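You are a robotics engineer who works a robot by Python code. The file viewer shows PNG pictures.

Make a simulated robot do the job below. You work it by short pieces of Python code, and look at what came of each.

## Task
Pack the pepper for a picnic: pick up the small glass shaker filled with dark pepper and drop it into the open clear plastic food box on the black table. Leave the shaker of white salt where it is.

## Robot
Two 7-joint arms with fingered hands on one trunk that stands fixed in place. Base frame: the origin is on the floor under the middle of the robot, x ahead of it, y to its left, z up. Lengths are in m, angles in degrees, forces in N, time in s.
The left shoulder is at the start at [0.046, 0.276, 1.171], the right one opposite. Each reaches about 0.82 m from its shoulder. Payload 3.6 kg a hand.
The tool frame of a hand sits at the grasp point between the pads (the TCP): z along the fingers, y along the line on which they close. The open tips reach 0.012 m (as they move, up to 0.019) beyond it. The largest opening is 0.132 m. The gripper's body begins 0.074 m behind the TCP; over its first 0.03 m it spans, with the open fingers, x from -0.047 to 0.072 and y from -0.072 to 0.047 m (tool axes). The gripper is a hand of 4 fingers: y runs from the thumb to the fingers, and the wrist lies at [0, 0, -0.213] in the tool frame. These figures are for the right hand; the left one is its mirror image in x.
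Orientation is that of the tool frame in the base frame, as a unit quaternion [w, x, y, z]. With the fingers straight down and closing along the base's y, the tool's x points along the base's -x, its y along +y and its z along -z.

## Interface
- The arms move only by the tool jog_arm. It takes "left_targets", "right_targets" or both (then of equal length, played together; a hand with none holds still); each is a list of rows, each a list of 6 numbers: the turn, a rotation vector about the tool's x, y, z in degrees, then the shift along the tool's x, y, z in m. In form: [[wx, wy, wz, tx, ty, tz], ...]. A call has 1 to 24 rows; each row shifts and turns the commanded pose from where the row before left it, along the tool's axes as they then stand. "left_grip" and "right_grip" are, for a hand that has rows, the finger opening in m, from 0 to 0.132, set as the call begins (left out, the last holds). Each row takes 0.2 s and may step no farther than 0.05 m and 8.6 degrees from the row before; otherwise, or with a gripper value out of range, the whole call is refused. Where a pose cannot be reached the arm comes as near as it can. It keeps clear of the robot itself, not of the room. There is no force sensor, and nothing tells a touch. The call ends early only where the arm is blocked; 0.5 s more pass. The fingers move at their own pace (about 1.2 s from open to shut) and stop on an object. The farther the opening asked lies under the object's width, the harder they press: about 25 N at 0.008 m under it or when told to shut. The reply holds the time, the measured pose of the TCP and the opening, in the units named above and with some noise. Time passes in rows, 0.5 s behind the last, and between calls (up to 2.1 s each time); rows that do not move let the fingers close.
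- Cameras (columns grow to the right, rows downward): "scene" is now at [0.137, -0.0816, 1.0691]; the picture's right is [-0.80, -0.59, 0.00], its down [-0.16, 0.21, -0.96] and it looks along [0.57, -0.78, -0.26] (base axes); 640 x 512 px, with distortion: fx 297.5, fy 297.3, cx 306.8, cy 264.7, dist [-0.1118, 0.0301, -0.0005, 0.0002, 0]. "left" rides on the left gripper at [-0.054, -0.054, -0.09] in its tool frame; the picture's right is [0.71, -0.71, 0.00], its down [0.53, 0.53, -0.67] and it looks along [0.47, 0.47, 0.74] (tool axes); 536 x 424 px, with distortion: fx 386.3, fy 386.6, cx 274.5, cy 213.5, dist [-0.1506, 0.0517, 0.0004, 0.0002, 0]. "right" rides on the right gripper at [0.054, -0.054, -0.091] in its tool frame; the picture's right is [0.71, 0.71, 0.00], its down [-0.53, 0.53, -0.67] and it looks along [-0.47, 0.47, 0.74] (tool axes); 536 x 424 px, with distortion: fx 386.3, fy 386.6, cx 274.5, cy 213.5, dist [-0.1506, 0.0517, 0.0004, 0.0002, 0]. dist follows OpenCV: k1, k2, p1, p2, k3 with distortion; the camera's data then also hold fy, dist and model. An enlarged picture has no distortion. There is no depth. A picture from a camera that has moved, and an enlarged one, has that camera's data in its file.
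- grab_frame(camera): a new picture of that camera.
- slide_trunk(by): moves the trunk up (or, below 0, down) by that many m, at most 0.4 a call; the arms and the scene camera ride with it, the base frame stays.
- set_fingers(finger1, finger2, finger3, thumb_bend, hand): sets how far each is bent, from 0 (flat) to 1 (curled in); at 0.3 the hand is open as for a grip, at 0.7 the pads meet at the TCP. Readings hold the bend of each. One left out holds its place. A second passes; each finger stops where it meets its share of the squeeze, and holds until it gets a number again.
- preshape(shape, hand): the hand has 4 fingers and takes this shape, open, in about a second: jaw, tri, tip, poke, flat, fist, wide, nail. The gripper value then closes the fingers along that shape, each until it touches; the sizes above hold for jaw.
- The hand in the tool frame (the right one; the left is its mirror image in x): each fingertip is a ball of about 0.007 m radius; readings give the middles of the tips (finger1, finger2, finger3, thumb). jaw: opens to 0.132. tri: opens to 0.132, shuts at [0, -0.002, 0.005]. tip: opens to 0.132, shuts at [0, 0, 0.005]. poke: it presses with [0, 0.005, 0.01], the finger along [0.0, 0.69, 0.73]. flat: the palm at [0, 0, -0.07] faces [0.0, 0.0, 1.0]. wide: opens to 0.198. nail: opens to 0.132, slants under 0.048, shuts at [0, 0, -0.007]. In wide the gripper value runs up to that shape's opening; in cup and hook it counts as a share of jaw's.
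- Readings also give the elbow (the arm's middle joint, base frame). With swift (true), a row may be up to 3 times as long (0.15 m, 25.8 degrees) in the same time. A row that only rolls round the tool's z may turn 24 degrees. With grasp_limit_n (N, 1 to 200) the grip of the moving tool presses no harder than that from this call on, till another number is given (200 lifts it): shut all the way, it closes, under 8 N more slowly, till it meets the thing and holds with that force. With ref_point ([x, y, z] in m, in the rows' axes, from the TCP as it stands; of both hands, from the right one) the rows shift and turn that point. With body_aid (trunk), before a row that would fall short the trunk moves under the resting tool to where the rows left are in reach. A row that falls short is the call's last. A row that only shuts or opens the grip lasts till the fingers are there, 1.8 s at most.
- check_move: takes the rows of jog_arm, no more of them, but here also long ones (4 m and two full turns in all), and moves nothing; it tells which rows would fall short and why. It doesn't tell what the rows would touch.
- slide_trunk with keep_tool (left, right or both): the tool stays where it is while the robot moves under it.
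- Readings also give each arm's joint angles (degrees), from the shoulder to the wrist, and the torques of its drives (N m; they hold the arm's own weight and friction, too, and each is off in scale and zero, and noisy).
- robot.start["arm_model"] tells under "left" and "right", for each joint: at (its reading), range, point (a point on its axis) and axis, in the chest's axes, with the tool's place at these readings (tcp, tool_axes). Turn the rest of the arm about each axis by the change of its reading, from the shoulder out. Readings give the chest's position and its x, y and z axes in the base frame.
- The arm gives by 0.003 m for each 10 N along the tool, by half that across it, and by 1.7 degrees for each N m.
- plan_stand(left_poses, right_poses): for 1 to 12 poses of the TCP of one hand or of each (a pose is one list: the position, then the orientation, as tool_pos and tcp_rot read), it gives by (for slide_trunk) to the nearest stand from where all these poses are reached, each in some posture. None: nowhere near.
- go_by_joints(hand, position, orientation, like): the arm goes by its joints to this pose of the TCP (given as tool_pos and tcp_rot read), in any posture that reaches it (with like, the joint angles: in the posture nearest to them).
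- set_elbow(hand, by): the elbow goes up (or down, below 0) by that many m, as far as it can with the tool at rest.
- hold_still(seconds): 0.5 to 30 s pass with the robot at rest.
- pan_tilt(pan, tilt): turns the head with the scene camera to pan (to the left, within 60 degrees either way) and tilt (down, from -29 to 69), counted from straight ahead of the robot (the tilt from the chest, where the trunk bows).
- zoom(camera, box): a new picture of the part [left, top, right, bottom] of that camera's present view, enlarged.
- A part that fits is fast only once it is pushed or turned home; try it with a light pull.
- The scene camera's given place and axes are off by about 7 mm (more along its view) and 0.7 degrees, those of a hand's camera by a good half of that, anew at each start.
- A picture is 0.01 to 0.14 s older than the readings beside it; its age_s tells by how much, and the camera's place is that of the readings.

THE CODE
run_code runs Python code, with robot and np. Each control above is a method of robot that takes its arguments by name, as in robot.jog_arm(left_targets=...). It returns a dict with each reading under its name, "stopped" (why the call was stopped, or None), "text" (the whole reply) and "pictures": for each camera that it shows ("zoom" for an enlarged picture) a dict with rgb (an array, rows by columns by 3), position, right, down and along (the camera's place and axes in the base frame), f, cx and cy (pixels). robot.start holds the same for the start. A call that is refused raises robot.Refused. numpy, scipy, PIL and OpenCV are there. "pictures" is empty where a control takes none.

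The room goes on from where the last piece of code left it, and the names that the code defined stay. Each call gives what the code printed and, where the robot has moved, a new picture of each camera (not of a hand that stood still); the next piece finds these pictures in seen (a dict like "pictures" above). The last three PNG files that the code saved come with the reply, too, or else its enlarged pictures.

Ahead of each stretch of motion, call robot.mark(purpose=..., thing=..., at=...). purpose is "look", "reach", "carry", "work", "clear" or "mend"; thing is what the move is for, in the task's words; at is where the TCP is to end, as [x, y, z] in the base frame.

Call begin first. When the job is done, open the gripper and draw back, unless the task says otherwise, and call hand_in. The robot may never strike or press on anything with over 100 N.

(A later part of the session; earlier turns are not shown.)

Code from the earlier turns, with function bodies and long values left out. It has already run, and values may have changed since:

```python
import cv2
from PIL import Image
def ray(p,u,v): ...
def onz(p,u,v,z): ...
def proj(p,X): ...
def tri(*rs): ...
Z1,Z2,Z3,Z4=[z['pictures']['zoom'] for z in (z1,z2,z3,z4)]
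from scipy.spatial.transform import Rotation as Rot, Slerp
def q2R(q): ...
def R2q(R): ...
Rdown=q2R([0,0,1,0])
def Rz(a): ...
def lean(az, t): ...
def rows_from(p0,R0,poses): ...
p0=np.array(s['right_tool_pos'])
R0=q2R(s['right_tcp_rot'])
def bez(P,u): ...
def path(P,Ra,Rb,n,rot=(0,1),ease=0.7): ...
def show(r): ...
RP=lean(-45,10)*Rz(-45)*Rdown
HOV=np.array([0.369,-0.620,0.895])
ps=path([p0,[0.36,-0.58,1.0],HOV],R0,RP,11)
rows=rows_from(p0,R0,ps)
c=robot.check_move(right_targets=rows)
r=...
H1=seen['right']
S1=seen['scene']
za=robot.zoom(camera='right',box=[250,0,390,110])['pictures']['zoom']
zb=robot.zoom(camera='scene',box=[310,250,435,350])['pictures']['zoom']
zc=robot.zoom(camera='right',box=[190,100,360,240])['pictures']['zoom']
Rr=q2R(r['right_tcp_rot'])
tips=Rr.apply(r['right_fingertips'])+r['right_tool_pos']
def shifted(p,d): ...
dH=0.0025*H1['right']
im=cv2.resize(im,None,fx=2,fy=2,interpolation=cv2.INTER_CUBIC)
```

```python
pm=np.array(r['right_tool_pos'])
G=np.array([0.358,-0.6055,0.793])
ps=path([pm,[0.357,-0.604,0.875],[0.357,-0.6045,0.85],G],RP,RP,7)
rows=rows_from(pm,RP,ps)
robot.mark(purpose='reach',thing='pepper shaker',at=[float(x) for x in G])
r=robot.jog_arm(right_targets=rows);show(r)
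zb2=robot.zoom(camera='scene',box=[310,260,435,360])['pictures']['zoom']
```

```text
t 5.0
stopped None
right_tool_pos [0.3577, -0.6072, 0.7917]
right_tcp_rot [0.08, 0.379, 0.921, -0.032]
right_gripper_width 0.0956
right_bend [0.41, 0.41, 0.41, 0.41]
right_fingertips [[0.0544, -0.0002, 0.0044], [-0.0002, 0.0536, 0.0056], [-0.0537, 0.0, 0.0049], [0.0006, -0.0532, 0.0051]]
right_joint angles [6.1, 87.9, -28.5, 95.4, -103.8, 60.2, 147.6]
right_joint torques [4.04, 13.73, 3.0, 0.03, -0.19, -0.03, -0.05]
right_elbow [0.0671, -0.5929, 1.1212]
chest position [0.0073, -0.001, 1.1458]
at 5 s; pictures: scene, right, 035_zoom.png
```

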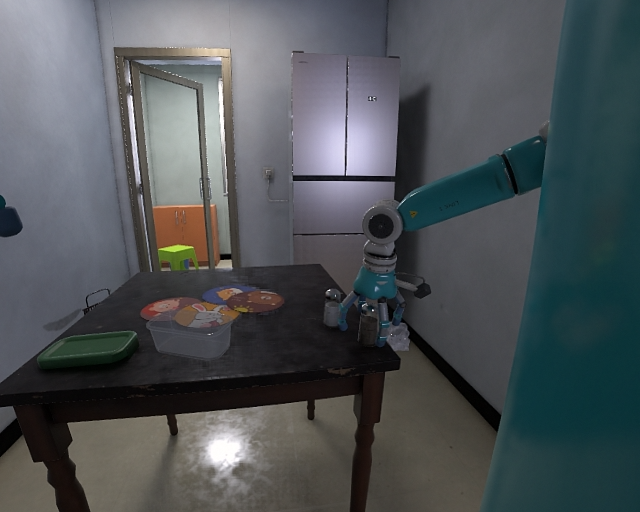

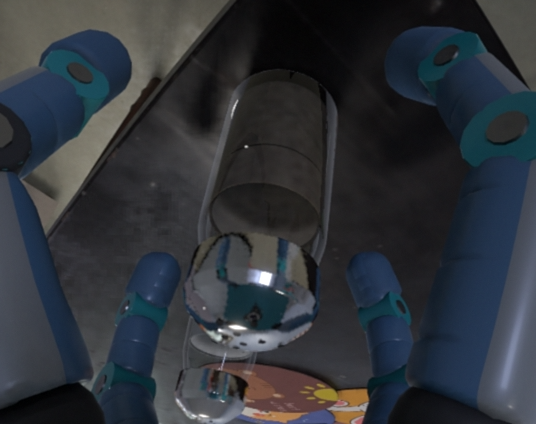

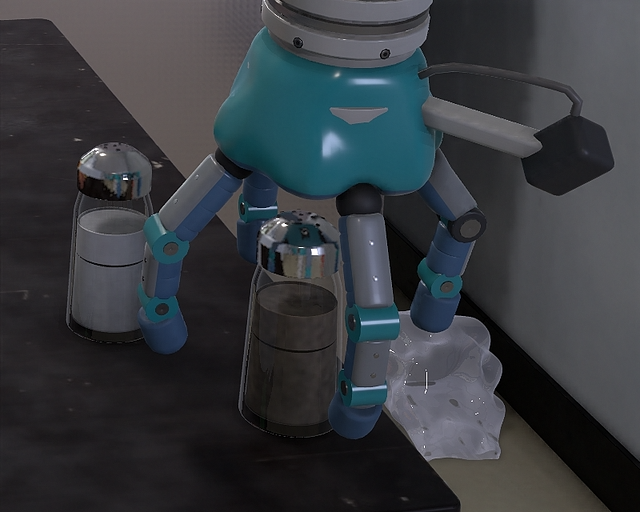

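```python
H2=seen['right']
print(tri(ray(shifted(za,dH),253,260),ray(shifted(H2,dH),247,341)))
r=robot.jog_arm(right_targets=[[0,0,0,0,0,0]],right_grip=0.0,grasp_limit_n=15);show(r)
zb3=robot.zoom(camera='scene',box=[310,260,435,360])['pictures']['zoom']
```

```text
(array([ 0.3534, -0.6055,  0.837 ]), [np.float64(0.00042823921694182195), np.float64(0.0004282392169419287)])
t 8.3
stopped None
right_tool_pos [0.3577, -0.607, 0.7918]
right_tcp_rot [0.08, 0.379, 0.921, -0.032]
right_gripper_width 0.0325
right_bend [0.6, 0.59, 0.61, 0.61]
right_fingertips [[0.0238, -0.0001, 0.0046], [0.0003, 0.0249, 0.0047], [-0.0218, -0.0003, 0.0049], [0.0004, -0.0212, 0.0042]]
right_joint angles [6.1, 87.9, -28.5, 95.4, -103.8, 60.2, 147.6]
right_joint torques [4.11, 13.67, 3.13, -0.6, -0.16, -0.11, -0.13]
right_elbow [0.0671, -0.5929, 1.1212]
chest position [0.0073, -0.001, 1.1458]
at 8 s; pictures: scene, right, 038_zoom.png
```

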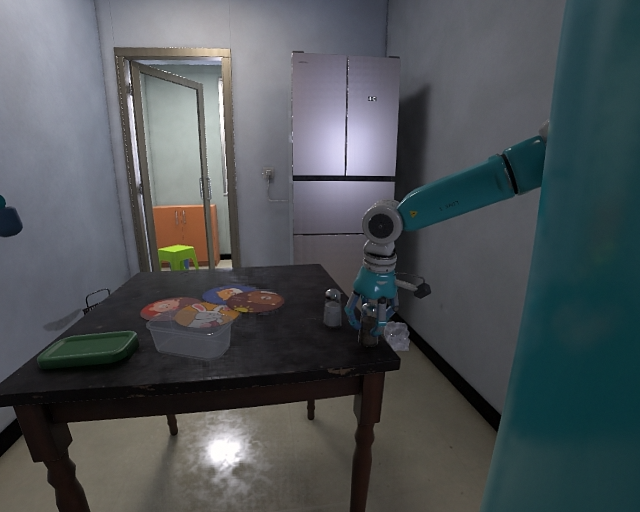

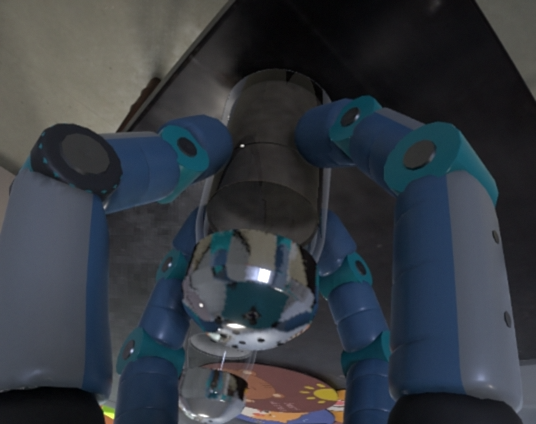

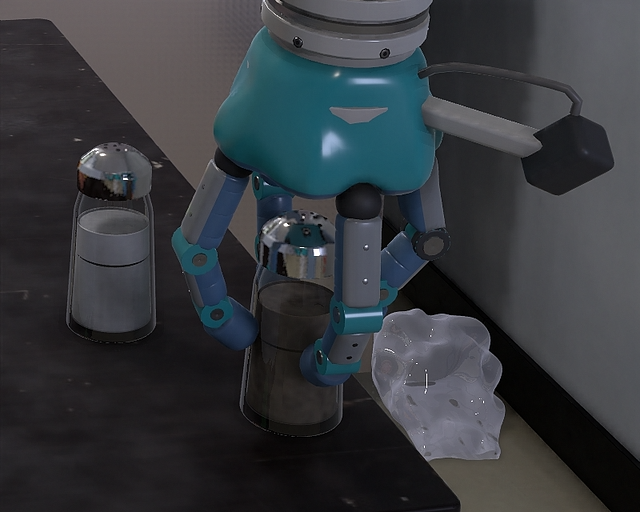

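```python
from scipy.optimize import least_squares
def adj(p,x):
    # x: translation (cam axes), rotation (cam axes)
    M=np.stack([p['right'],p['down'],p['along']],1);M2=M@Rot.from_rotvec(x[3:]).as_matrix()
    q=dict(p);q['position']=p['position']+M@x[:3];q['right'],q['down'],q['along']=M2.T;return q
def sdf(P,c,a,hl,hw,rc):
    d=P[:2]-c;u=abs(d@[np.cos(a),np.sin(a)])-(hl-rc);v=abs(d@[-np.sin(a),np.cos(a)])-(hw-rc)
    return np.hypot(max(u,0),max(v,0))+min(max(u,v),0)-rc
specks=[((Z4,734/2,596/2),(Z3,790/2,545/2)),((Z4,840/2,590/2),(Z3,785/2,506/2)),((Z4,167/2,527/2),(Z3,738/2,748/2)),((Z2,151,341),(Z3,257,183))]
rimS=[(162,432),(220,466),(430,492),(640,511),(735,492),(800,432),(850,388),(780,346),(600,330),(400,311),(340,323),(260,365),(190,405)]
rimH=[(250,140),(340,163),(430,187),(480,220),(500,270),(487,400),(470,515),(410,553),(305,538)]
botS=[(280,658),(460,683),(640,707),(720,692),(780,640),(400,525),(320,575)]
botH=[(340,66),(400,80),(470,102),(520,165),(293,250),(292,330),(340,382),(460,408)]
def res(x):
    xs,xh=x[:6],x[6:12];ht,top=x[12],x[13];c=x[14:16];a=x[16];hl,hw,rc,hb,bl,bw=x[17:23];pep=x[23:25];salt=x[25:27]
    e=list(xs[:3]/0.005)+list(xs[3:]/np.radians(.5))+list(xh[:3]/0.003)+list(xh[3:]/np.radians(.3))
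    for (A,u,v),(B,u2,v2) in specks:
        e+=list((onz(adj(A,xs),u,v,ht)-onz(adj(B,xh),u2,v2,ht))[:2]/0.002)
    P=np.r_[pep,top];S=np.r_[salt,top]
    e+=list((proj(adj(zb,xs),P)[0]-[303,266])/3)+list((proj(adj(zb,xs),S)[0]-[117,197])/3)
    e+=list((proj(adj(za,xh),P)[0]-[253,260])/6)+list((proj(adj(zc,xh),S)[0]-[230,379])/5)+list((proj(adj(H2,xh),P)[0]-[247,341])/4)
    e+=list((proj(adj(zb,xs),np.r_[pep,ht])[0]-[291,463])/3)
    e+=list((pep-[0.3577,-0.6055])/0.002)
    e+=list((proj(adj(zb,xs),tips).mean(0)-[300.5,117])/3)
    for u,v in rimS: e.append(sdf(onz(adj(Z2,xs),u/2,v/2,ht+hb),c,a,hl,hw,rc)/0.002)
    for u,v in rimH: e.append(sdf(onz(adj(Z3,xh),u/2,v/2,ht+hb),c,a,hl,hw,rc)/0.002)
    for u,v in botS: e.append(sdf(onz(adj(Z2,xs),u/2,v/2,ht),c,a,bl,bw,rc*.8)/0.003)
    for u,v in botH: e.append(sdf(onz(adj(Z3,xh),u/2,v/2,ht),c,a,bl,bw,rc*.8)/0.003)
    return np.array(e)
x0=np.r_[np.zeros(12),0.745,0.834,0.635,-0.376,0.42,0.085,0.055,0.025,0.058,0.07,0.04,0.358,-0.606,0.46,-0.63]
f=least_squares(res,x0,x_scale=0.01);x=f.x
print(f.cost,x[:6],x[6:12]);print('table,top',x[12:14],'c',x[14:16],'ang',np.degrees(x[16]),'hl,hw,rc,hb,bl,bw',x[17:23],x[23:]);print(np.round(f.fun,1))
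```

```text
8.254919250683828 [0.0045 0.0012 0.0037 0.0007 0.0026 0.0013] [ 0.0016  0.0024  0.0032 -0.0023  0.0039 -0.0003]
table,top [0.7478 0.8364] c [ 0.6293 -0.3734] ang 24.378056471705097 hl,hw,rc,hb,bl,bw [0.0815 0.0454 0.0245 0.0597 0.0697 0.0345] [ 0.3579 -0.6061  0.4593 -0.6301]
[ 0.9  0.2  0.7  0.1  0.3  0.1  0.5  0.8  1.1 -0.4  0.7 -0.1 -0.3  0.2
 -0.1  0.5  0.2 -0.3 -0.6  0.7  0.  -0.5 -0.  -0.1  0.4  0.1  0.  -0.
 -0.3 -0.5  0.   0.   0.1 -0.3 -0.5  0.3 -0.4 -0.1  0.4 -0.5 -0.6 -1.3
 -0.4  0.1 -0.3  0.4 -0.4 -0.7 -0.1  0.3  0.7  1.   0.9  0.   0.3 -0.1
 -0.4  1.4 -0.1  0.1  0.1 -0.5 -0.2  0.7 -0.4 -0.1  0.1  0.  -0.1 -0.2
 -0.1  0.2  0.3]
at 8 s; pictures: none, as the robot has not moved
```

```python
xs,xh=x[:6].copy(),x[6:12].copy()
pg=np.array(r['right_tool_pos']);Rg=q2R(r['right_tcp_rot'])
def intool(Z,u,v,xoff):
    o,d=ray(adj(Z,xs),u,v);o=Rg.inv().apply(o-pg);d=Rg.inv().apply(d);t=(xoff-o[0])/d[0];return (o+t*d)[1:]
for nm,Z,pts in (('open f2',zb2,[(232,162,0),(168,248,.008),(163,308,.007),(165,335,0)]),('open th',zb2,[(467,225,.008),(441,285,.007),(432,315,0)]),
                 ('shut f2',zb3,[(232,162,0),(200,260,.008),(217,315,.007),(240,333,0)]),('shut th',zb3,[(433,244,.008),(385,294,.007)])):
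    print(nm,[intool(Z,*p) for p in pts])
Image.fromarray(zb3['rgb'][120:460,140:500]).resize((1080,1020),Image.LANCZOS).save('a.png')
```

```text
open f2 [array([ 0.0356, -0.0738]), array([ 0.0605, -0.0417]), array([ 0.0598, -0.0129]), array([0.0556, 0.0057])]
open th [array([-0.0623, -0.0435]), array([-0.0566, -0.0145]), array([-0.0592,  0.0056])]
shut f2 [array([ 0.0355, -0.0739]), array([ 0.047 , -0.0352]), array([ 0.0371, -0.0077]), array([0.0238, 0.0075])]
shut th [array([-0.0492, -0.0355]), array([-0.033 , -0.0121])]
at 8 s; pictures: a.png
```

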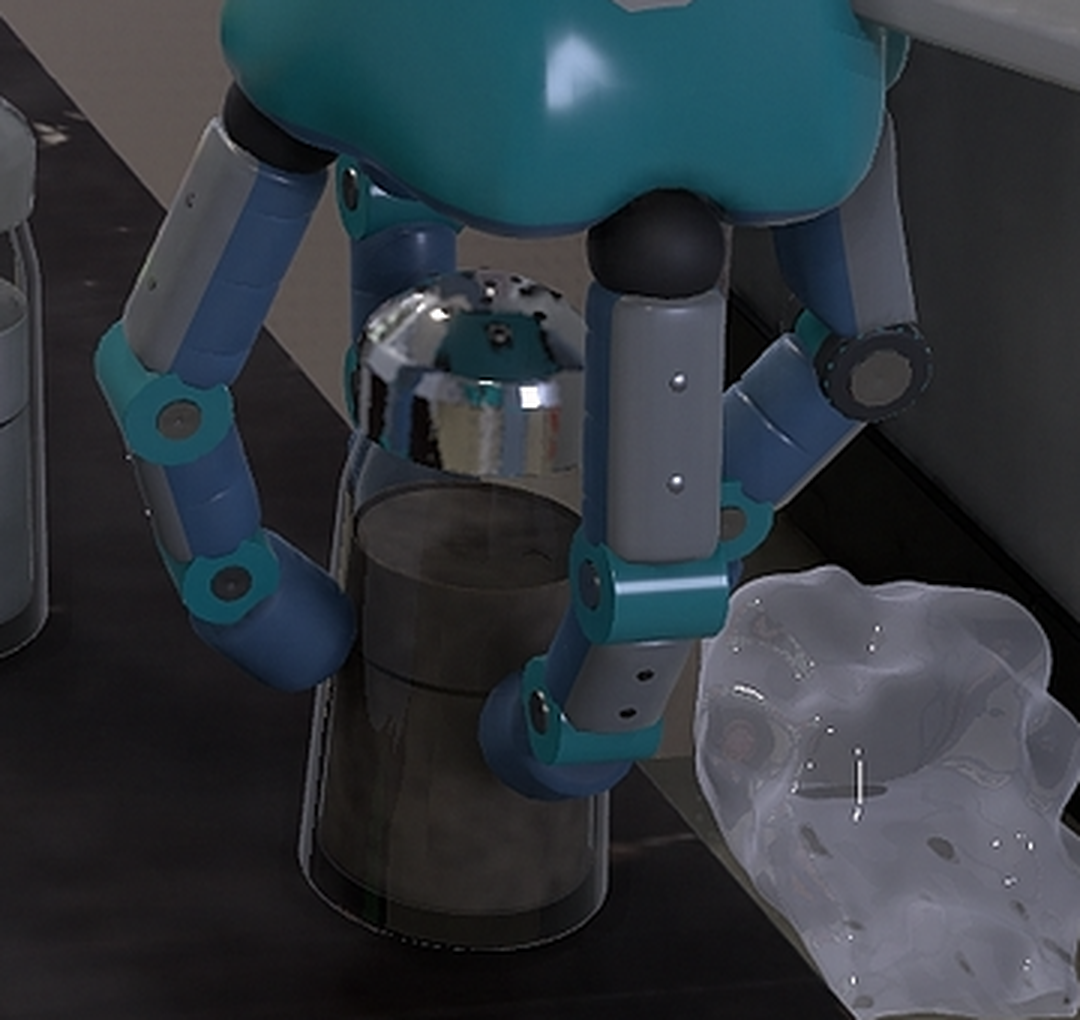

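```python
RB=Rz(24.4)*RP
HB=np.array([0.630,-0.376,0.872])
ps=path([pg,pg+[0,0,0.15],pg+[0.02,0.04,0.15],HB+[-0.04,-0.035,0.06],HB],RP,RB,18,rot=(0.15,0.95),ease=0.8)
rows=rows_from(pg,RP,ps)
print(np.array([p for p,_ in ps]))
c=robot.check_move(right_targets=rows);print(c['text'])
if 'every row' in c['text']:
    robot.mark(purpose='carry',thing='pepper shaker',at=[0.630,-0.376,0.80])
    r=robot.jog_arm(right_targets=rows);show(r)
    zs=robot.zoom(camera='scene',box=[125,255,265,367])['pictures']['zoom']
```

```text
[[ 0.3577 -0.607   0.8002]
 [ 0.3579 -0.6066  0.8146]
 [ 0.3588 -0.6053  0.8342]
 [ 0.3615 -0.6019  0.858 ]
 [ 0.3687 -0.5939  0.8837]
 [ 0.3839 -0.5786  0.9056]
 [ 0.4063 -0.558   0.9187]
 [ 0.4321 -0.5355  0.9248]
 [ 0.4593 -0.5127  0.9263]
 [ 0.4868 -0.4902  0.925 ]
 [ 0.5137 -0.4685  0.9216]
 [ 0.5395 -0.448   0.9166]
 [ 0.5633 -0.4292  0.9102]
 [ 0.5845 -0.4125  0.9028]
 [ 0.6024 -0.3984  0.8946]
 [ 0.6162 -0.3874  0.8859]
 [ 0.6254 -0.3799  0.8778]
 [ 0.63   -0.376   0.872 ]]
every row is in reach
right fingertips at the last pose, as now bent (base frame): [[0.608, -0.366, 0.862], [0.638, -0.352, 0.866], [0.65, -0.382, 0.87], [0.622, -0.394, 0.867]]
t 12.3
stopped None
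right_tool_pos [0.6286, -0.375, 0.8728]
right_tcp_rot [0.085, 0.176, 0.981, -0.015]
right_gripper_width 0.0001
right_bend [0.7, 0.7, 0.7, 0.7]
right_fingertips [[0.0067, 0.0006, 0.0049], [-0.0006, 0.0064, 0.0063], [-0.005, -0.0001, 0.0065], [-0.0004, -0.0057, 0.0059]]
right_joint angles [63.6, 43.5, -45.4, 55.2, -118.2, 85.6, 128.6]
right_joint torques [11.26, 7.0, 2.16, 2.5, -0.19, -0.13, -0.08]
right_elbow [0.3086, -0.43, 1.0784]
chest position [0.0077, -0.001, 1.1458]
at 12 s; pictures: scene, right, 042_zoom.png
```

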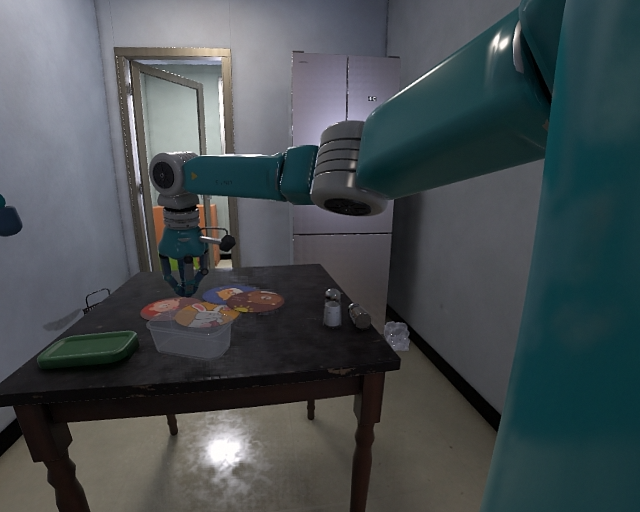

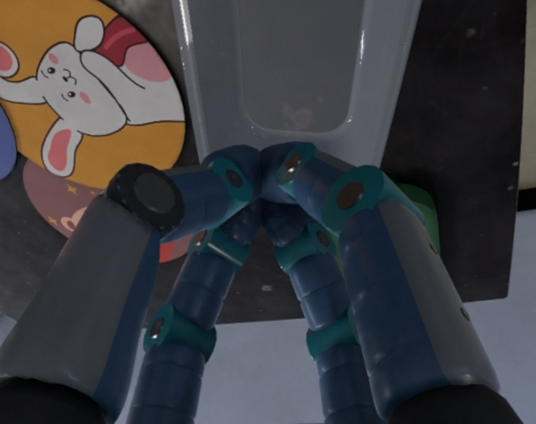

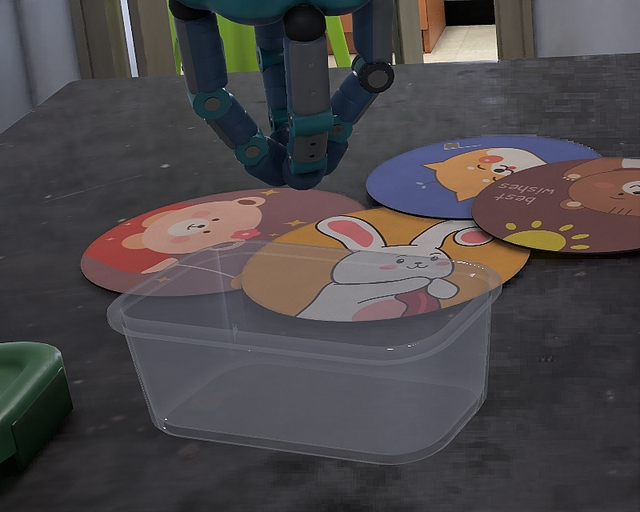

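```python
zl=robot.zoom(camera='scene',box=[305,270,412,356])['pictures']['zoom']
zl2=robot.zoom(camera='scene',box=[305,270,412,356])['pictures']['zoom']
print({k:v for k,v in zl.items() if k!='rgb'})
im=(np.clip((zl2['rgb']/255.)**0.6,0,1)*255).astype(np.uint8)
Image.fromarray(im).resize((1280,1024),Image.LANCZOS).save('a.png')
print(np.abs(zl['rgb'].astype(float)-zl2['rgb']).mean())
print(r['text'])
```

```text
{'position': array([ 0.1374, -0.0816,  1.066 ]), 'right': array([-0.8047, -0.5937,  0.0009]), 'down': array([-0.1565,  0.2106, -0.965 ]), 'along': array([ 0.5727, -0.7766, -0.2624]), 'f': 1723.0, 'cx': 12.8, 'cy': -30.6, 'age_s': 0.046}
0.80081787109375
t: 12.3
left_tool_pos: [0.4171, -0.0451, 1.0435]
left_tcp_rot: [-0.001, 0.0, 1.0, 0.0]
left_gripper_width: 0.132
left_shape: jaw
left_bend: [0.3, 0.3, 0.3, 0.3]
left_fingertips: [[-0.0729, 0.0003, 0.0055], [0.0007, 0.0735, 0.0041], [0.0728, -0.0002, 0.0054], [0.0004, -0.0734, 0.0048]]
left_joint angles: [100.9, 18.4, -67.4, 80.2, -81.9, 96.8, -6.8]
left_joint torques: [10.75, 6.04, 5.86, 0.7, 0.06, -0.18, 0.0]
left_elbow: [0.3536, 0.2366, 1.2227]
right_tool_pos: [0.6286, -0.375, 0.8728]
right_tcp_rot: [0.085, 0.176, 0.981, -0.015]
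right_gripper_width: 0.0001
right_shape: jaw
right_bend: [0.7, 0.7, 0.7, 0.7]
right_fingertips: [[0.0067, 0.0006, 0.0049], [-0.0006, 0.0064, 0.0063], [-0.005, -0.0001, 0.0065], [-0.0004, -0.0057, 0.0059]]
right_joint angles: [63.6, 43.5, -45.4, 55.2, -118.2, 85.6, 128.6]
right_joint torques: [11.26, 7.0, 2.16, 2.5, -0.19, -0.13, -0.08]
right_elbow: [0.3086, -0.43, 1.0784]
right joints allow a turn about the tool's z of: [50.0, -300.0]
trunk travel left (down, up): [-0.425, 0.251]
chest position: [0.0077, -0.001, 1.1458]
chest axes: [[0.9995, 0.0, -0.0308], [0.0, 1.0, 0.0001], [0.0308, -0.0001, 0.9995]]
head pan, tilt: [-53.6, 15.2]
at 12 s; pictures: a.png
```

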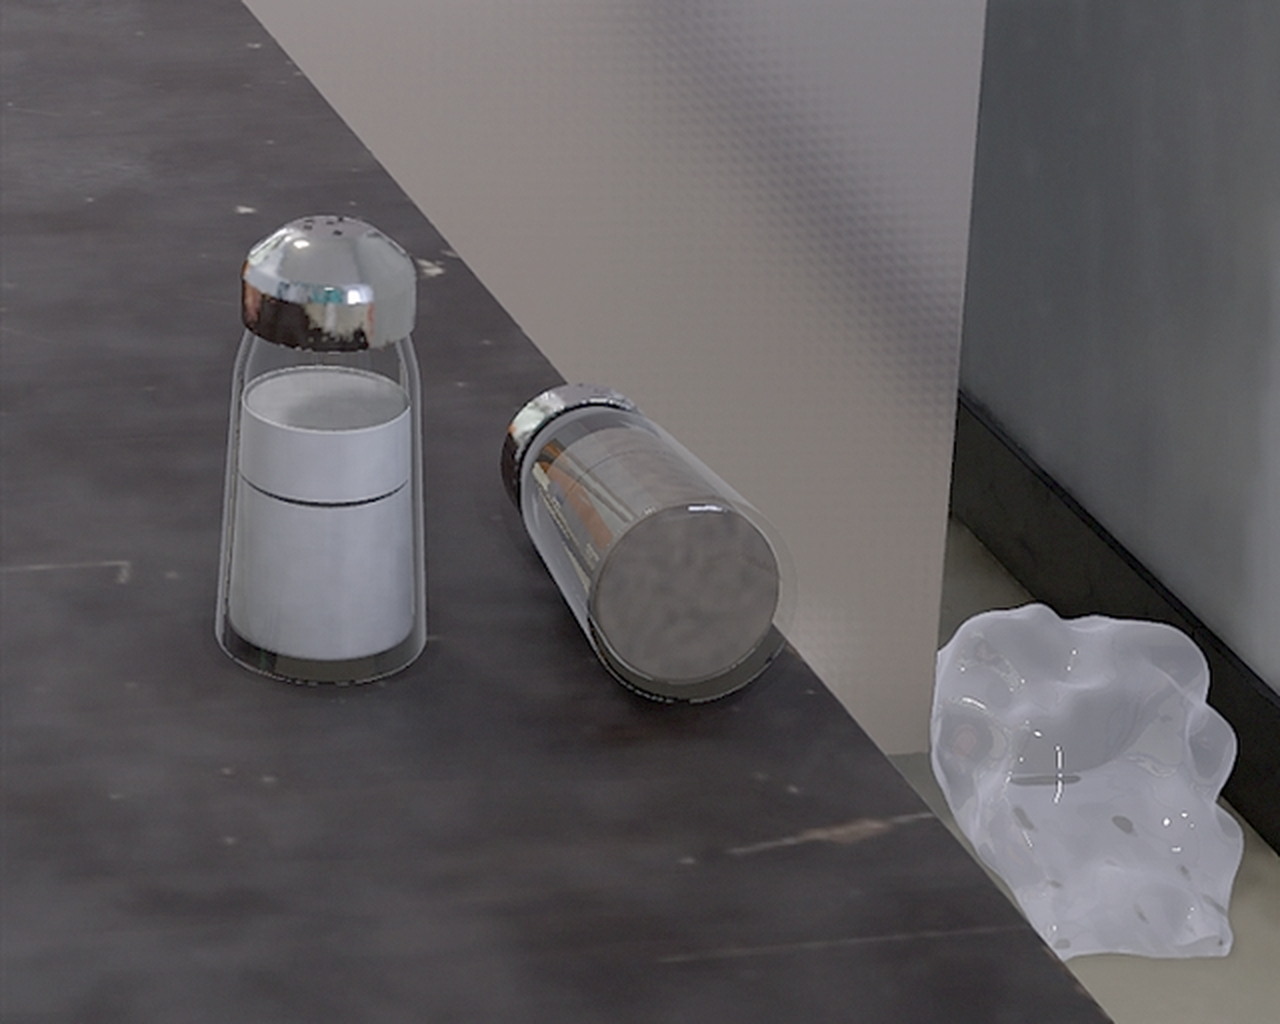

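```python
A=adj(zl2,xs);ht=0.7478
def prof(sv): return np.interp(sv,[0,0.003,0.056,0.066,0.0665,0.079,0.085,0.089],[0.0195,0.021,0.0183,0.0155,0.017,0.017,0.012,0.0])
def circ(c,ax,rad,n=60):
    a=np.cross(ax,[0,0,1.]) if abs(ax[2])<.9 else np.array([1.,0,0]);a/=np.linalg.norm(a);b=np.cross(ax,a);t=np.linspace(0,2*np.pi,n)
    return c+rad*(np.outer(np.cos(t),a)+np.outer(np.sin(t),b))
def fitcirc(P,pts,z,rad,ax):
    def f(v):
        uv=proj(P,circ(np.r_[v,z],ax,rad,400));return [np.min(np.linalg.norm(uv-p,axis=1)) for p in pts]
    return f
basepts=np.array([(588,625),(620,680),(690,702),(760,675),(797,600),(770,525)])/2
cappts=np.array([(501,460),(520,412),(580,383),(625,395),(512,500)])/2
def res2(v):
    b=np.r_[v[:2],ht+0.021];ax=np.array([np.cos(v[2]),np.sin(v[2]),-0.05]);ax/=np.linalg.norm(ax)
    uv=proj(A,circ(b+0.002*ax,ax,0.021,500));e=[np.min(np.linalg.norm(uv-p,axis=1)) for p in basepts]
    uv=proj(A,circ(b+0.079*ax,ax,0.017,500));e+=[np.min(np.linalg.norm(uv-p,axis=1)) for p in cappts]
    return e
b0=onz(A,692/2,598/2,ht+0.021);print(b0,onz(A,580/2,462/2,ht+0.017))
f2=least_squares(res2,[b0[0],b0[1],-0.8],x_scale=[.01,.01,.1],diff_step=1e-3);print(f2.x,np.degrees(f2.x[2]),f2.fun)
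print('salt',onz(A,321/2,636/2,ht),'edge',onz(A,242/2,0,ht),onz(A,565/2,383/2,ht),onz(A,1112/2,1022/2,ht))
v=f2.x;bb=np.r_[v[:2],ht+0.021];ax=np.array([np.cos(v[2]),np.sin(v[2]),-0.05]);ax/=np.linalg.norm(ax)
n=np.array([-ax[1],ax[0],0])
for nm,P in (('salt',np.array([0.4593,-0.6301,bb[2]])),('edge1',onz(A,565/2,383/2,ht)),('edge2',onz(A,1112/2,1022/2,ht))): print(nm,(P-bb)@ax,(P-bb)@n)
im=cv2.resize((np.clip((zl2['rgb']/255.)**0.6,0,1)*255).astype(np.uint8),None,fx=2,fy=2)
for sv in (0.002,0.056,0.0665,0.079):
    cv2.polylines(im,[(proj(A,circ(bb+sv*ax,ax,prof(sv)))*2).astype(np.int32)],True,(255,0,0),1)
    cv2.polylines(im,[(proj(A,circ(np.array([0.4593,-0.6301,ht+sv]),np.array([0,0,1.]),prof(sv)))*2).astype(np.int32)],True,(0,255,0),1)
Image.fromarray(im).save('a.png')
```

```text
[ 0.3904 -0.6506  0.7688] [ 0.4416 -0.7036  0.7648]
[ 0.3884 -0.6482 -0.8089] -46.34767220218774 [0.3447 0.898  0.5821 0.7073 0.5517 0.5614 0.1782 0.2718 0.4226 0.6044
 0.4666]
salt [ 0.461  -0.6309  0.7478] edge [ 0.7222 -1.0072  0.7478] [ 0.4833 -0.7778  0.7478] [ 0.2855 -0.5897  0.7478]
salt 0.03582371753365851 0.06375863127355938
edge1 0.16012561523705132 -0.020739791480722383
edge2 -0.11217317896205897 -0.033962711929363586
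at 12 s; pictures: a.png
```

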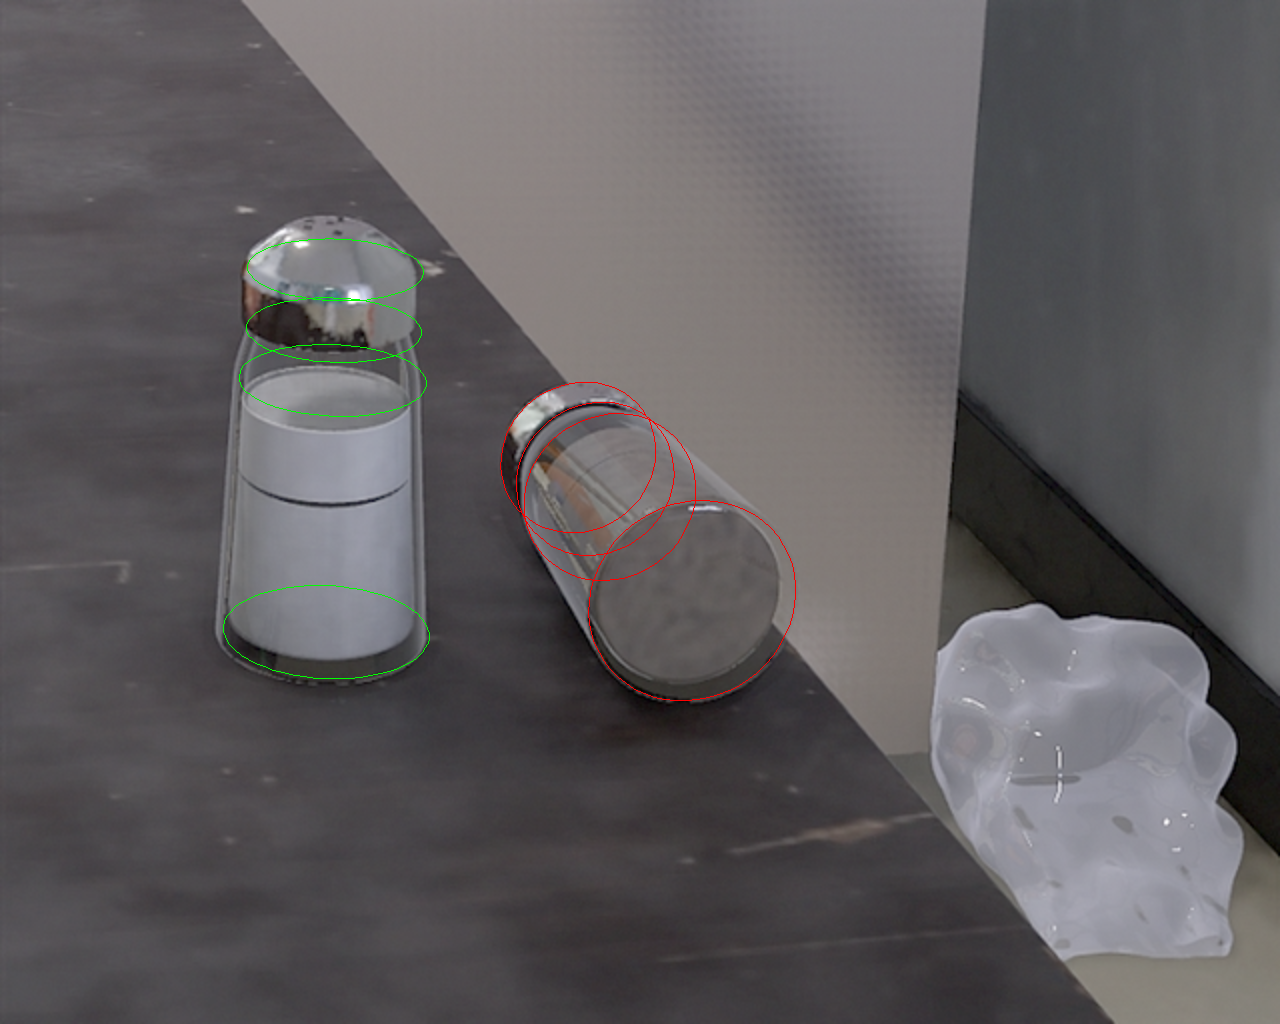

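```python
H3=seen['right']
C=bb+0.041*ax;print(C)
RL=Rz(-1.3)*Rdown
pm=np.array(r['right_tool_pos'])
HV=np.array([C[0],C[1],0.868])
ps=path([pm,[0.57,-0.45,0.93],[C[0]+0.01,C[1]+0.03,0.94],HV],RB,RL,14,rot=(0,0.9),ease=0.75)
rows=rows_from(pm,RB,ps)
print(np.array([p for p,_ in ps]))
RD=lean(-9,5)*Rz(69.4)*Rdown
c=robot.check_move(right_targets=rows+rows_from(HV,RL,[(HV-[0,0,0.106],RL),(HV+[0,0,0.03],RL),([0.629,-0.373,0.89],RD),([0.629,-0.373,0.79],RD)]));print(c['text'])
if 'every row' in c['text']:
    robot.mark(purpose='mend',thing='pepper shaker',at=[float(C[0]),float(C[1]),0.762])
    r=robot.jog_arm(right_targets=rows,right_grip=0.10,grasp_limit_n=200);show(r)
    H4=seen['right'] if False else r['pictures'].get('right')
    zs=robot.zoom(camera='scene',box=[295,245,420,345])['pictures']['zoom']
    zh=robot.zoom(camera='right',box=[150,0,390,190])['pictures']['zoom']
```

```text
[ 0.4166 -0.6778  0.7668]
[[ 0.6225 -0.3828  0.8783]
 [ 0.612  -0.3965  0.8863]
 [ 0.5976 -0.4155  0.895 ]
 [ 0.58   -0.4391  0.9033]
 [ 0.56   -0.4663  0.9103]
 [ 0.5384 -0.4959  0.9154]
 [ 0.516  -0.5269  0.9183]
 [ 0.4939 -0.5582  0.9187]
 [ 0.4727 -0.5885  0.9163]
 [ 0.4536 -0.6166  0.9108]
 [ 0.4375 -0.6411  0.9021]
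 [ 0.4256 -0.6603  0.8905]
 [ 0.4189 -0.6725  0.8777]
 [ 0.4166 -0.6778  0.868 ]]
every row is in reach
right fingertips at the last pose, as now bent (base frame): [[0.628, -0.378, 0.783], [0.624, -0.37, 0.782], [0.632, -0.368, 0.782], [0.636, -0.374, 0.783]]
t 15.5
stopped None
right_tool_pos [0.4167, -0.6788, 0.8662]
right_tcp_rot [-0.003, 0.011, 1.0, 0.0]
right_gripper_width 0.0982
right_bend [0.4, 0.4, 0.4, 0.41]
right_fingertips [[0.0566, -0.0001, 0.0062], [0.0001, 0.0559, 0.0041], [-0.0566, 0.0001, 0.0066], [0.0, -0.0559, 0.0044]]
right_joint angles [35.5, 79.1, -35.0, 57.9, -94.1, 84.5, 75.4]
right_joint torques [6.74, 13.63, 2.4, -0.16, -0.14, -0.02, -0.13]
right_elbow [0.1494, -0.5727, 1.1116]
chest position [0.0074, -0.001, 1.1458]
at 15 s; pictures: scene, right, 048_zoom.png, 049_zoom.png
```

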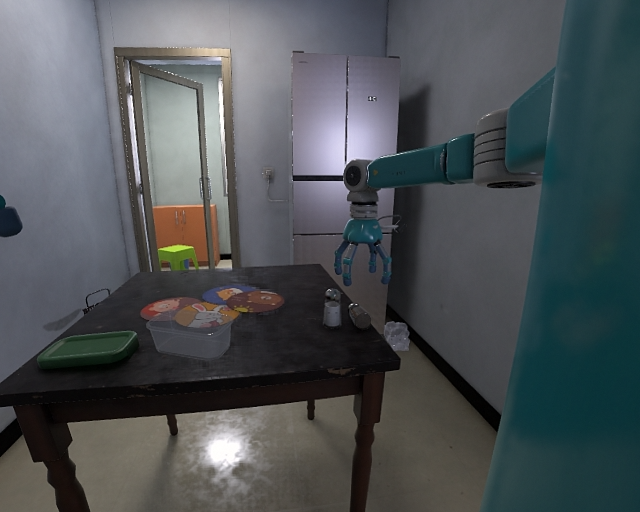

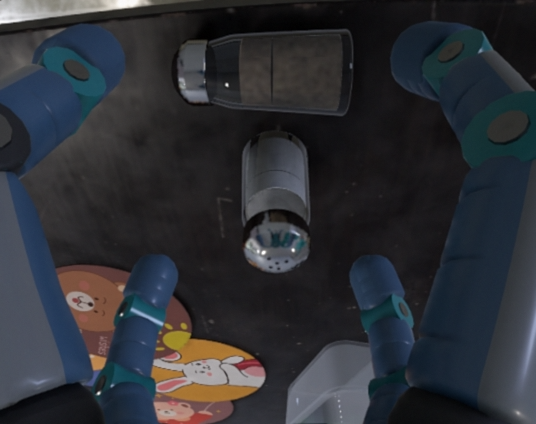

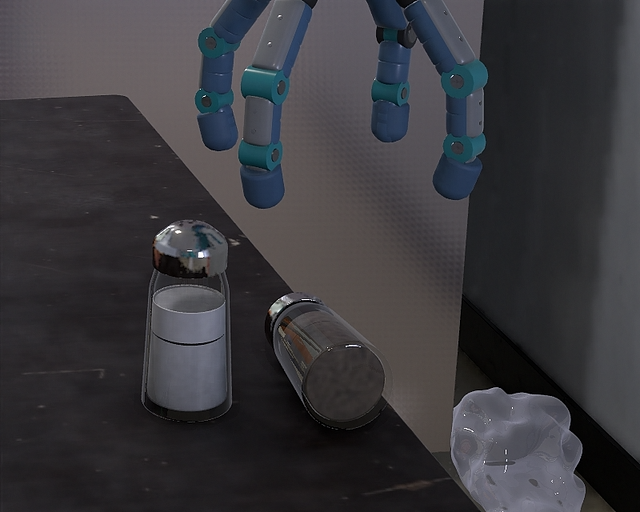

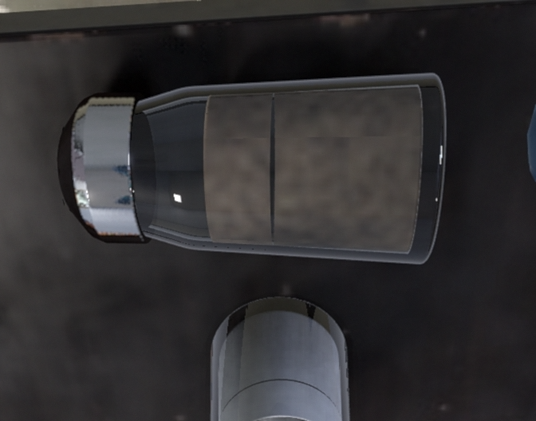

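```python
H4=seen['right'];B=adj(zh,xh);As=adj(zs,xs)
def mid(P,a,b):
    o,d1=ray(P,*a);_,d2=ray(P,*b);d=d1+d2;d/=np.linalg.norm(d);return o,d,np.arccos(d1@d2)/2
for nm,a,b,rad in (('base',(430,74),(420,264),0.021),('line',(273,82),(272,255),0.0193),('cap',(133,97),(143,242),0.017)):
    o,d,al=mid(B,a,b);P=o+d*(ht+rad-o[2])/d[2];print(nm,P,'rad',np.linalg.norm(P-o)*np.sin(al),'s,n',(P-bb)@ax,(P-bb)@n)
print('tip',onz(B,57,165,ht+0.017))
print('salt top',tri(ray(adj(H4,xh),277,261),ray(As,191,222)))
print('mark on table',tri(ray(adj(H4,xh),219,199),ray(As,103,370)))
Rr=q2R(r['right_tcp_rot']);tips4=Rr.apply(r['right_fingertips'])+r['right_tool_pos']
im=cv2.resize((np.clip((zs['rgb']/255.)**0.6,0,1)*255).astype(np.uint8),None,fx=2,fy=2)
for t in tips4:
    u=proj(As,t)[0];d=(t-As['position'])@As['along'];cv2.circle(im,(int(u[0]*2),int(u[1]*2)),int(2*As['f']*0.007/d),(255,0,0),1)
Image.fromarray(im).save('a.png')
P4=adj(H4,xh)
im=cv2.resize((np.clip((H4['rgb']/255.)**0.6,0,1)*255).astype(np.uint8),None,fx=2,fy=2)
for t in tips4:
    u=proj(P4,t)[0];d=(t-P4['position'])@P4['along'];cv2.circle(im,(int(u[0]*2),int(u[1]*2)),int(2*P4['f']*0.007/d),(255,0,0),1)
    t=t-[0,0,0.104];u=proj(P4,t)[0];d=(t-P4['position'])@P4['along'];cv2.circle(im,(int(u[0]*2),int(u[1]*2)),int(2*P4['f']*0.007/d),(255,255,0),1)
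for sv in (0.002,0.056,0.0665,0.079):
    cv2.polylines(im,[(proj(P4,circ(bb+sv*ax,ax,prof(sv)))*2).astype(np.int32)],True,(255,0,0),1)
Image.fromarray(im).save('b.png')
```

```text
base [ 0.3934 -0.6504  0.7688] rad 0.02088166408869622 s,n 0.005048694134559259 0.0021889942620812552
line [ 0.4186 -0.6761  0.7671] rad 0.01915450043777458 s,n 0.04104062980118849 0.002614000208895727
cap [ 0.4415 -0.6988  0.7648] rad 0.016263065293735356 s,n 0.07339315137926904 0.0035598180036279705
tip [ 0.4536 -0.7137  0.7648]
salt top (array([ 0.4618, -0.6314,  0.8363]), [np.float64(0.0005609301474749526), np.float64(0.0005609301474749882)])
mark on table (array([ 0.5132, -0.6358,  0.7484]), [np.float64(0.0016425127094122271), np.float64(0.0016425127094123432)])
at 15 s; pictures: a.png, b.png
```

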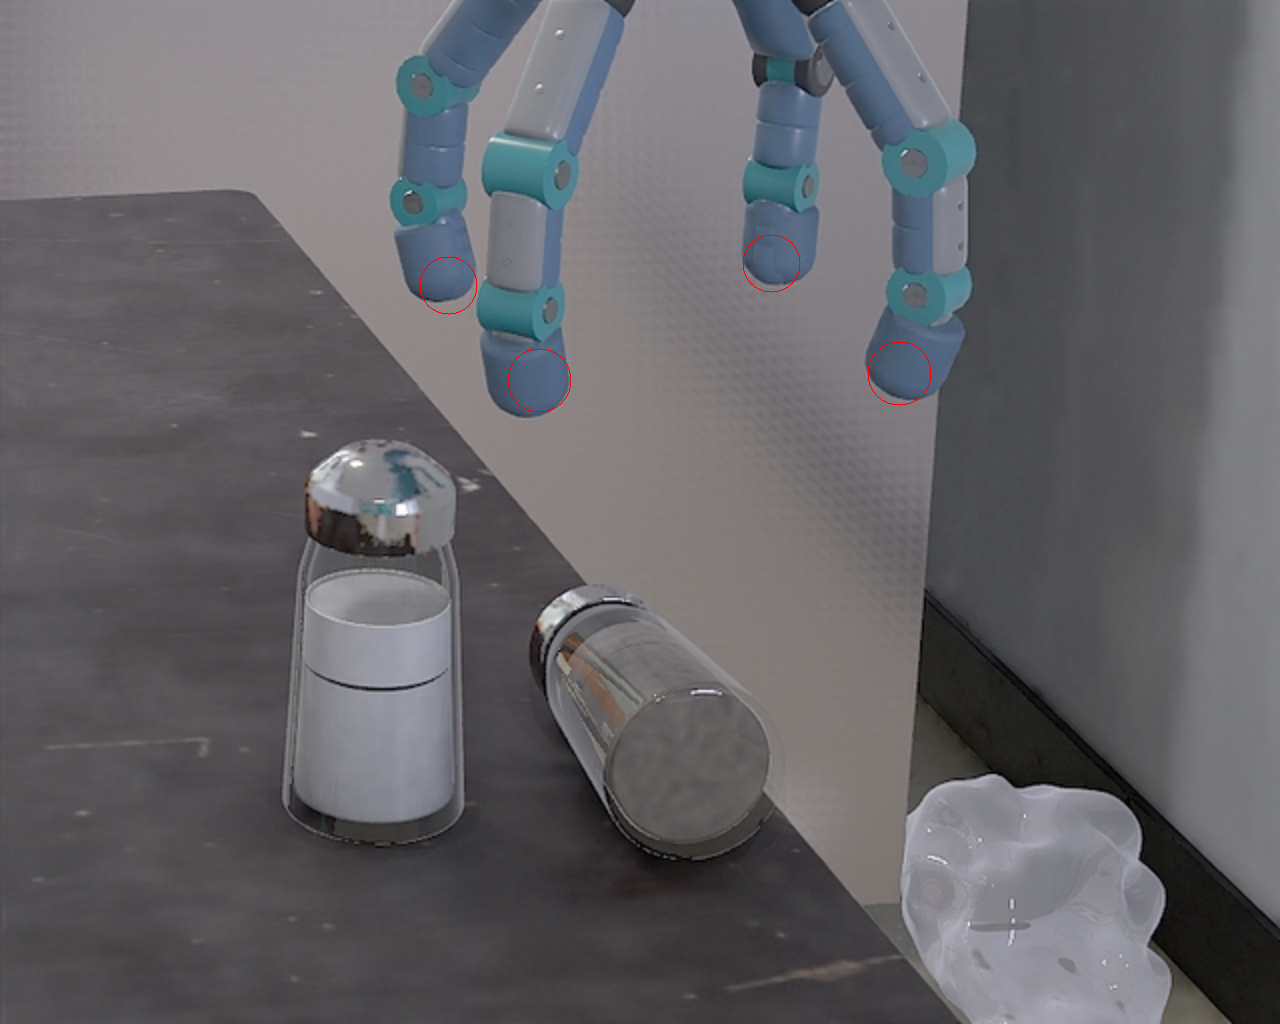

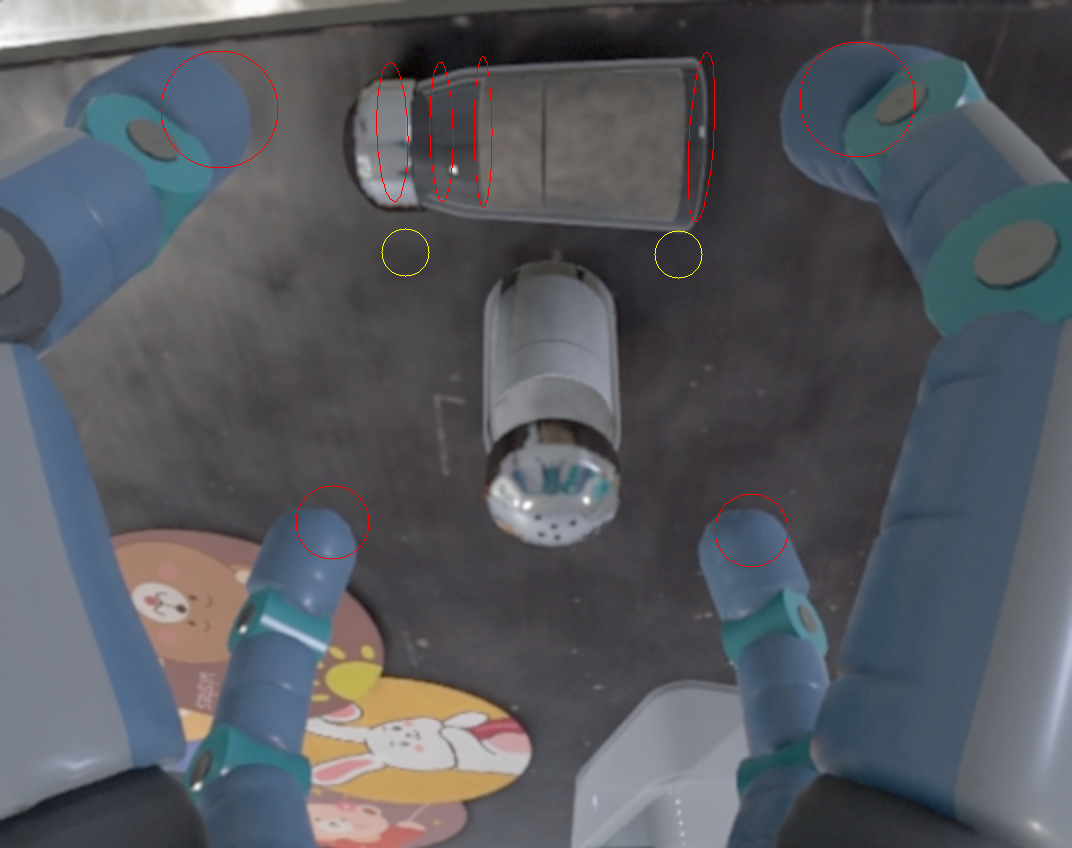

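```python
pm=np.array(r['right_tool_pos'])
G2=np.array([0.4146,-0.6745,0.763])
ps=path([pm,[G2[0],G2[1],0.85],[G2[0],G2[1],0.83],G2],RL,RL,8,ease=0.85)
rows=rows_from(pm,RL,ps)
robot.mark(purpose='mend',thing='pepper shaker',at=[float(v) for v in G2])
r=robot.jog_arm(right_targets=rows);show(r)
zs2=robot.zoom(camera='scene',box=[305,265,412,351])['pictures']['zoom']
```

```text
t 17.5
stopped None
right_tool_pos [0.4147, -0.674, 0.7631]
right_tcp_rot [-0.003, 0.011, 1.0, 0.0]
right_gripper_width 0.0982
right_bend [0.4, 0.4, 0.4, 0.41]
right_fingertips [[0.0566, -0.0001, 0.0062], [0.0001, 0.0559, 0.0041], [-0.0566, 0.0001, 0.0066], [0.0, -0.0559, 0.0044]]
right_joint angles [32.8, 69.3, -38.3, 48.6, -97.2, 74.4, 71.6]
right_joint torques [6.64, 13.56, 1.97, 0.83, -0.01, -0.11, -0.05]
right_elbow [0.1625, -0.5521, 1.0594]
chest position [0.0073, -0.001, 1.1458]
at 17 s; pictures: scene, right, 052_zoom.png
```

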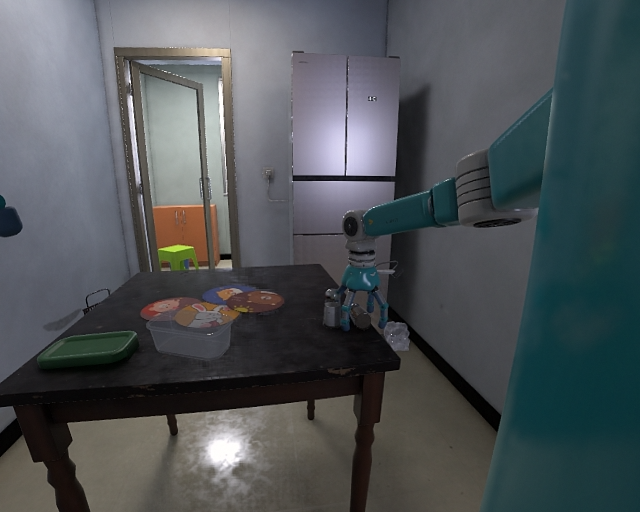

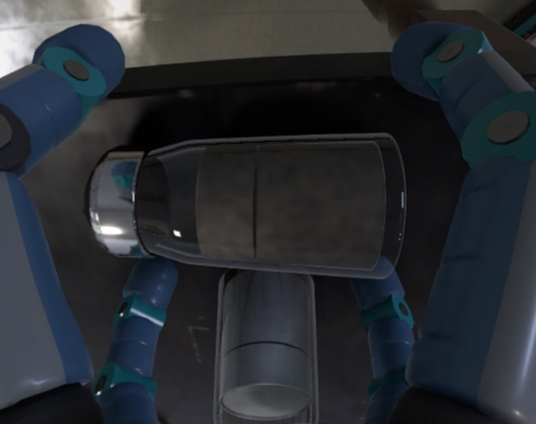

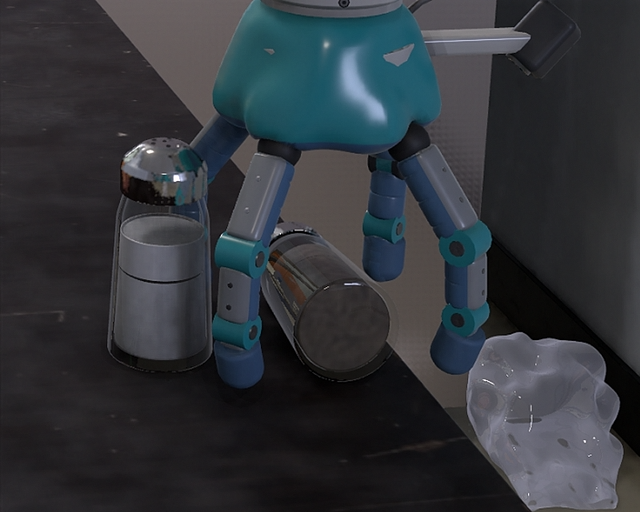

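```python
H5=seen['right']
r=robot.jog_arm(right_targets=[[0,0,0,0,0,0]],right_grip=0.038);show(r)
zs3=robot.zoom(camera='scene',box=[305,265,412,351])['pictures']['zoom']
```

```text
t 19.4
stopped None
right_tool_pos [0.416, -0.6733, 0.7627]
right_tcp_rot [-0.003, 0.011, 1.0, 0.0]
right_gripper_width 0.0337
right_bend [0.74, 0.74, 0.73, 0.6]
right_fingertips [[0.0061, 0.0, -0.0032], [-0.0002, 0.0061, -0.0046], [-0.0074, -0.0002, -0.0033], [-0.0002, -0.0141, -0.0013]]
right_joint angles [32.7, 69.3, -38.3, 48.7, -97.2, 74.3, 71.7]
right_joint torques [6.72, 14.67, 2.12, 0.36, -0.09, -0.05, -0.13]
right_elbow [0.1649, -0.5523, 1.0611]
chest position [0.0075, -0.0011, 1.1458]
at 19 s; pictures: scene, right, 055_zoom.png
```

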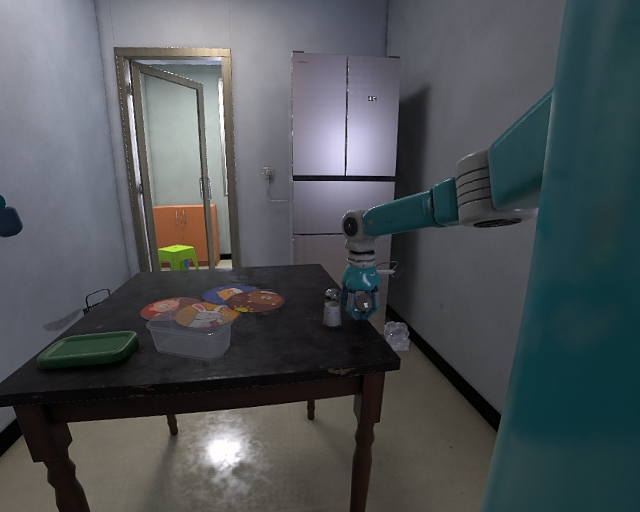

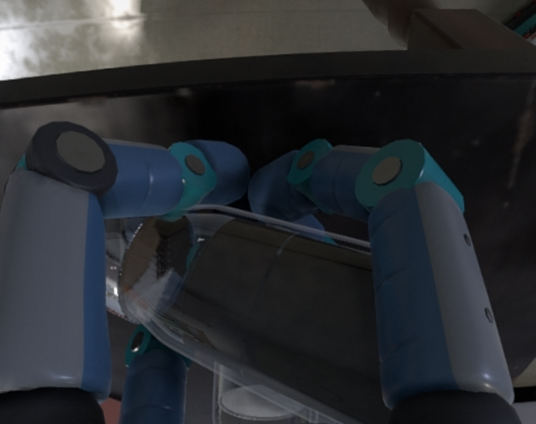

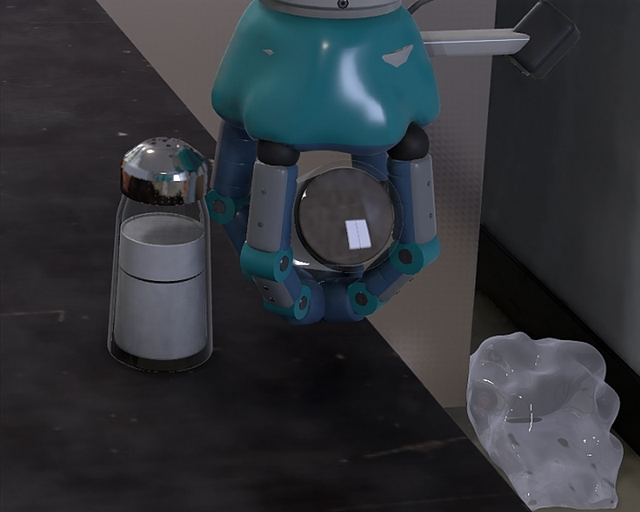

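```python
H6=seen['right']
zs4=robot.zoom(camera='scene',box=[330,270,395,322])['pictures']['zoom']
zh4=robot.zoom(camera='right',box=[70,130,450,424])['pictures']['zoom']
for nm,Z in (('a',zs4),('b',zh4)):
    im=(np.clip((Z['rgb']/255.)**0.5,0,1)*255).astype(np.uint8)
    Image.fromarray(im).resize((im.shape[1]*2,im.shape[0]*2),Image.LANCZOS).save(f'{nm}.png')
print(r['text'])
```

```text
t: 19.4
left_tool_pos: [0.417, -0.0453, 1.043]
left_tcp_rot: [-0.001, 0.0, 1.0, 0.0]
left_gripper_width: 0.132
left_shape: jaw
left_bend: [0.3, 0.3, 0.3, 0.3]
left_fingertips: [[-0.0729, 0.0003, 0.0055], [0.0007, 0.0735, 0.0041], [0.0728, -0.0002, 0.0054], [0.0004, -0.0734, 0.0048]]
left_joint angles: [100.8, 18.4, -67.4, 80.2, -81.9, 96.8, -6.8]
left_joint torques: [10.79, 6.02, 5.45, 0.71, 0.09, -0.18, -0.01]
left_elbow: [0.3536, 0.2366, 1.2227]
right_tool_pos: [0.416, -0.6733, 0.7627]
right_tcp_rot: [-0.003, 0.011, 1.0, 0.0]
right_gripper_width: 0.0337
right_shape: jaw
right_bend: [0.74, 0.74, 0.73, 0.6]
right_fingertips: [[0.0061, 0.0, -0.0032], [-0.0002, 0.0061, -0.0046], [-0.0074, -0.0002, -0.0033], [-0.0002, -0.0141, -0.0013]]
right_joint angles: [32.7, 69.3, -38.3, 48.7, -97.2, 74.3, 71.7]
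right_joint torques: [6.72, 14.67, 2.12, 0.36, -0.09, -0.05, -0.13]
right_elbow: [0.1649, -0.5523, 1.0611]
right joints allow a turn about the tool's z of: [100.0, -240.0]
trunk travel left (down, up): [-0.425, 0.251]
chest position: [0.0075, -0.0011, 1.1458]
chest axes: [[0.9995, 0.0, -0.0306], [0.0, 1.0, 0.0002], [0.0306, -0.0002, 0.9995]]
head pan, tilt: [-53.6, 15.2]
at 19 s; pictures: a.png, b.png
```

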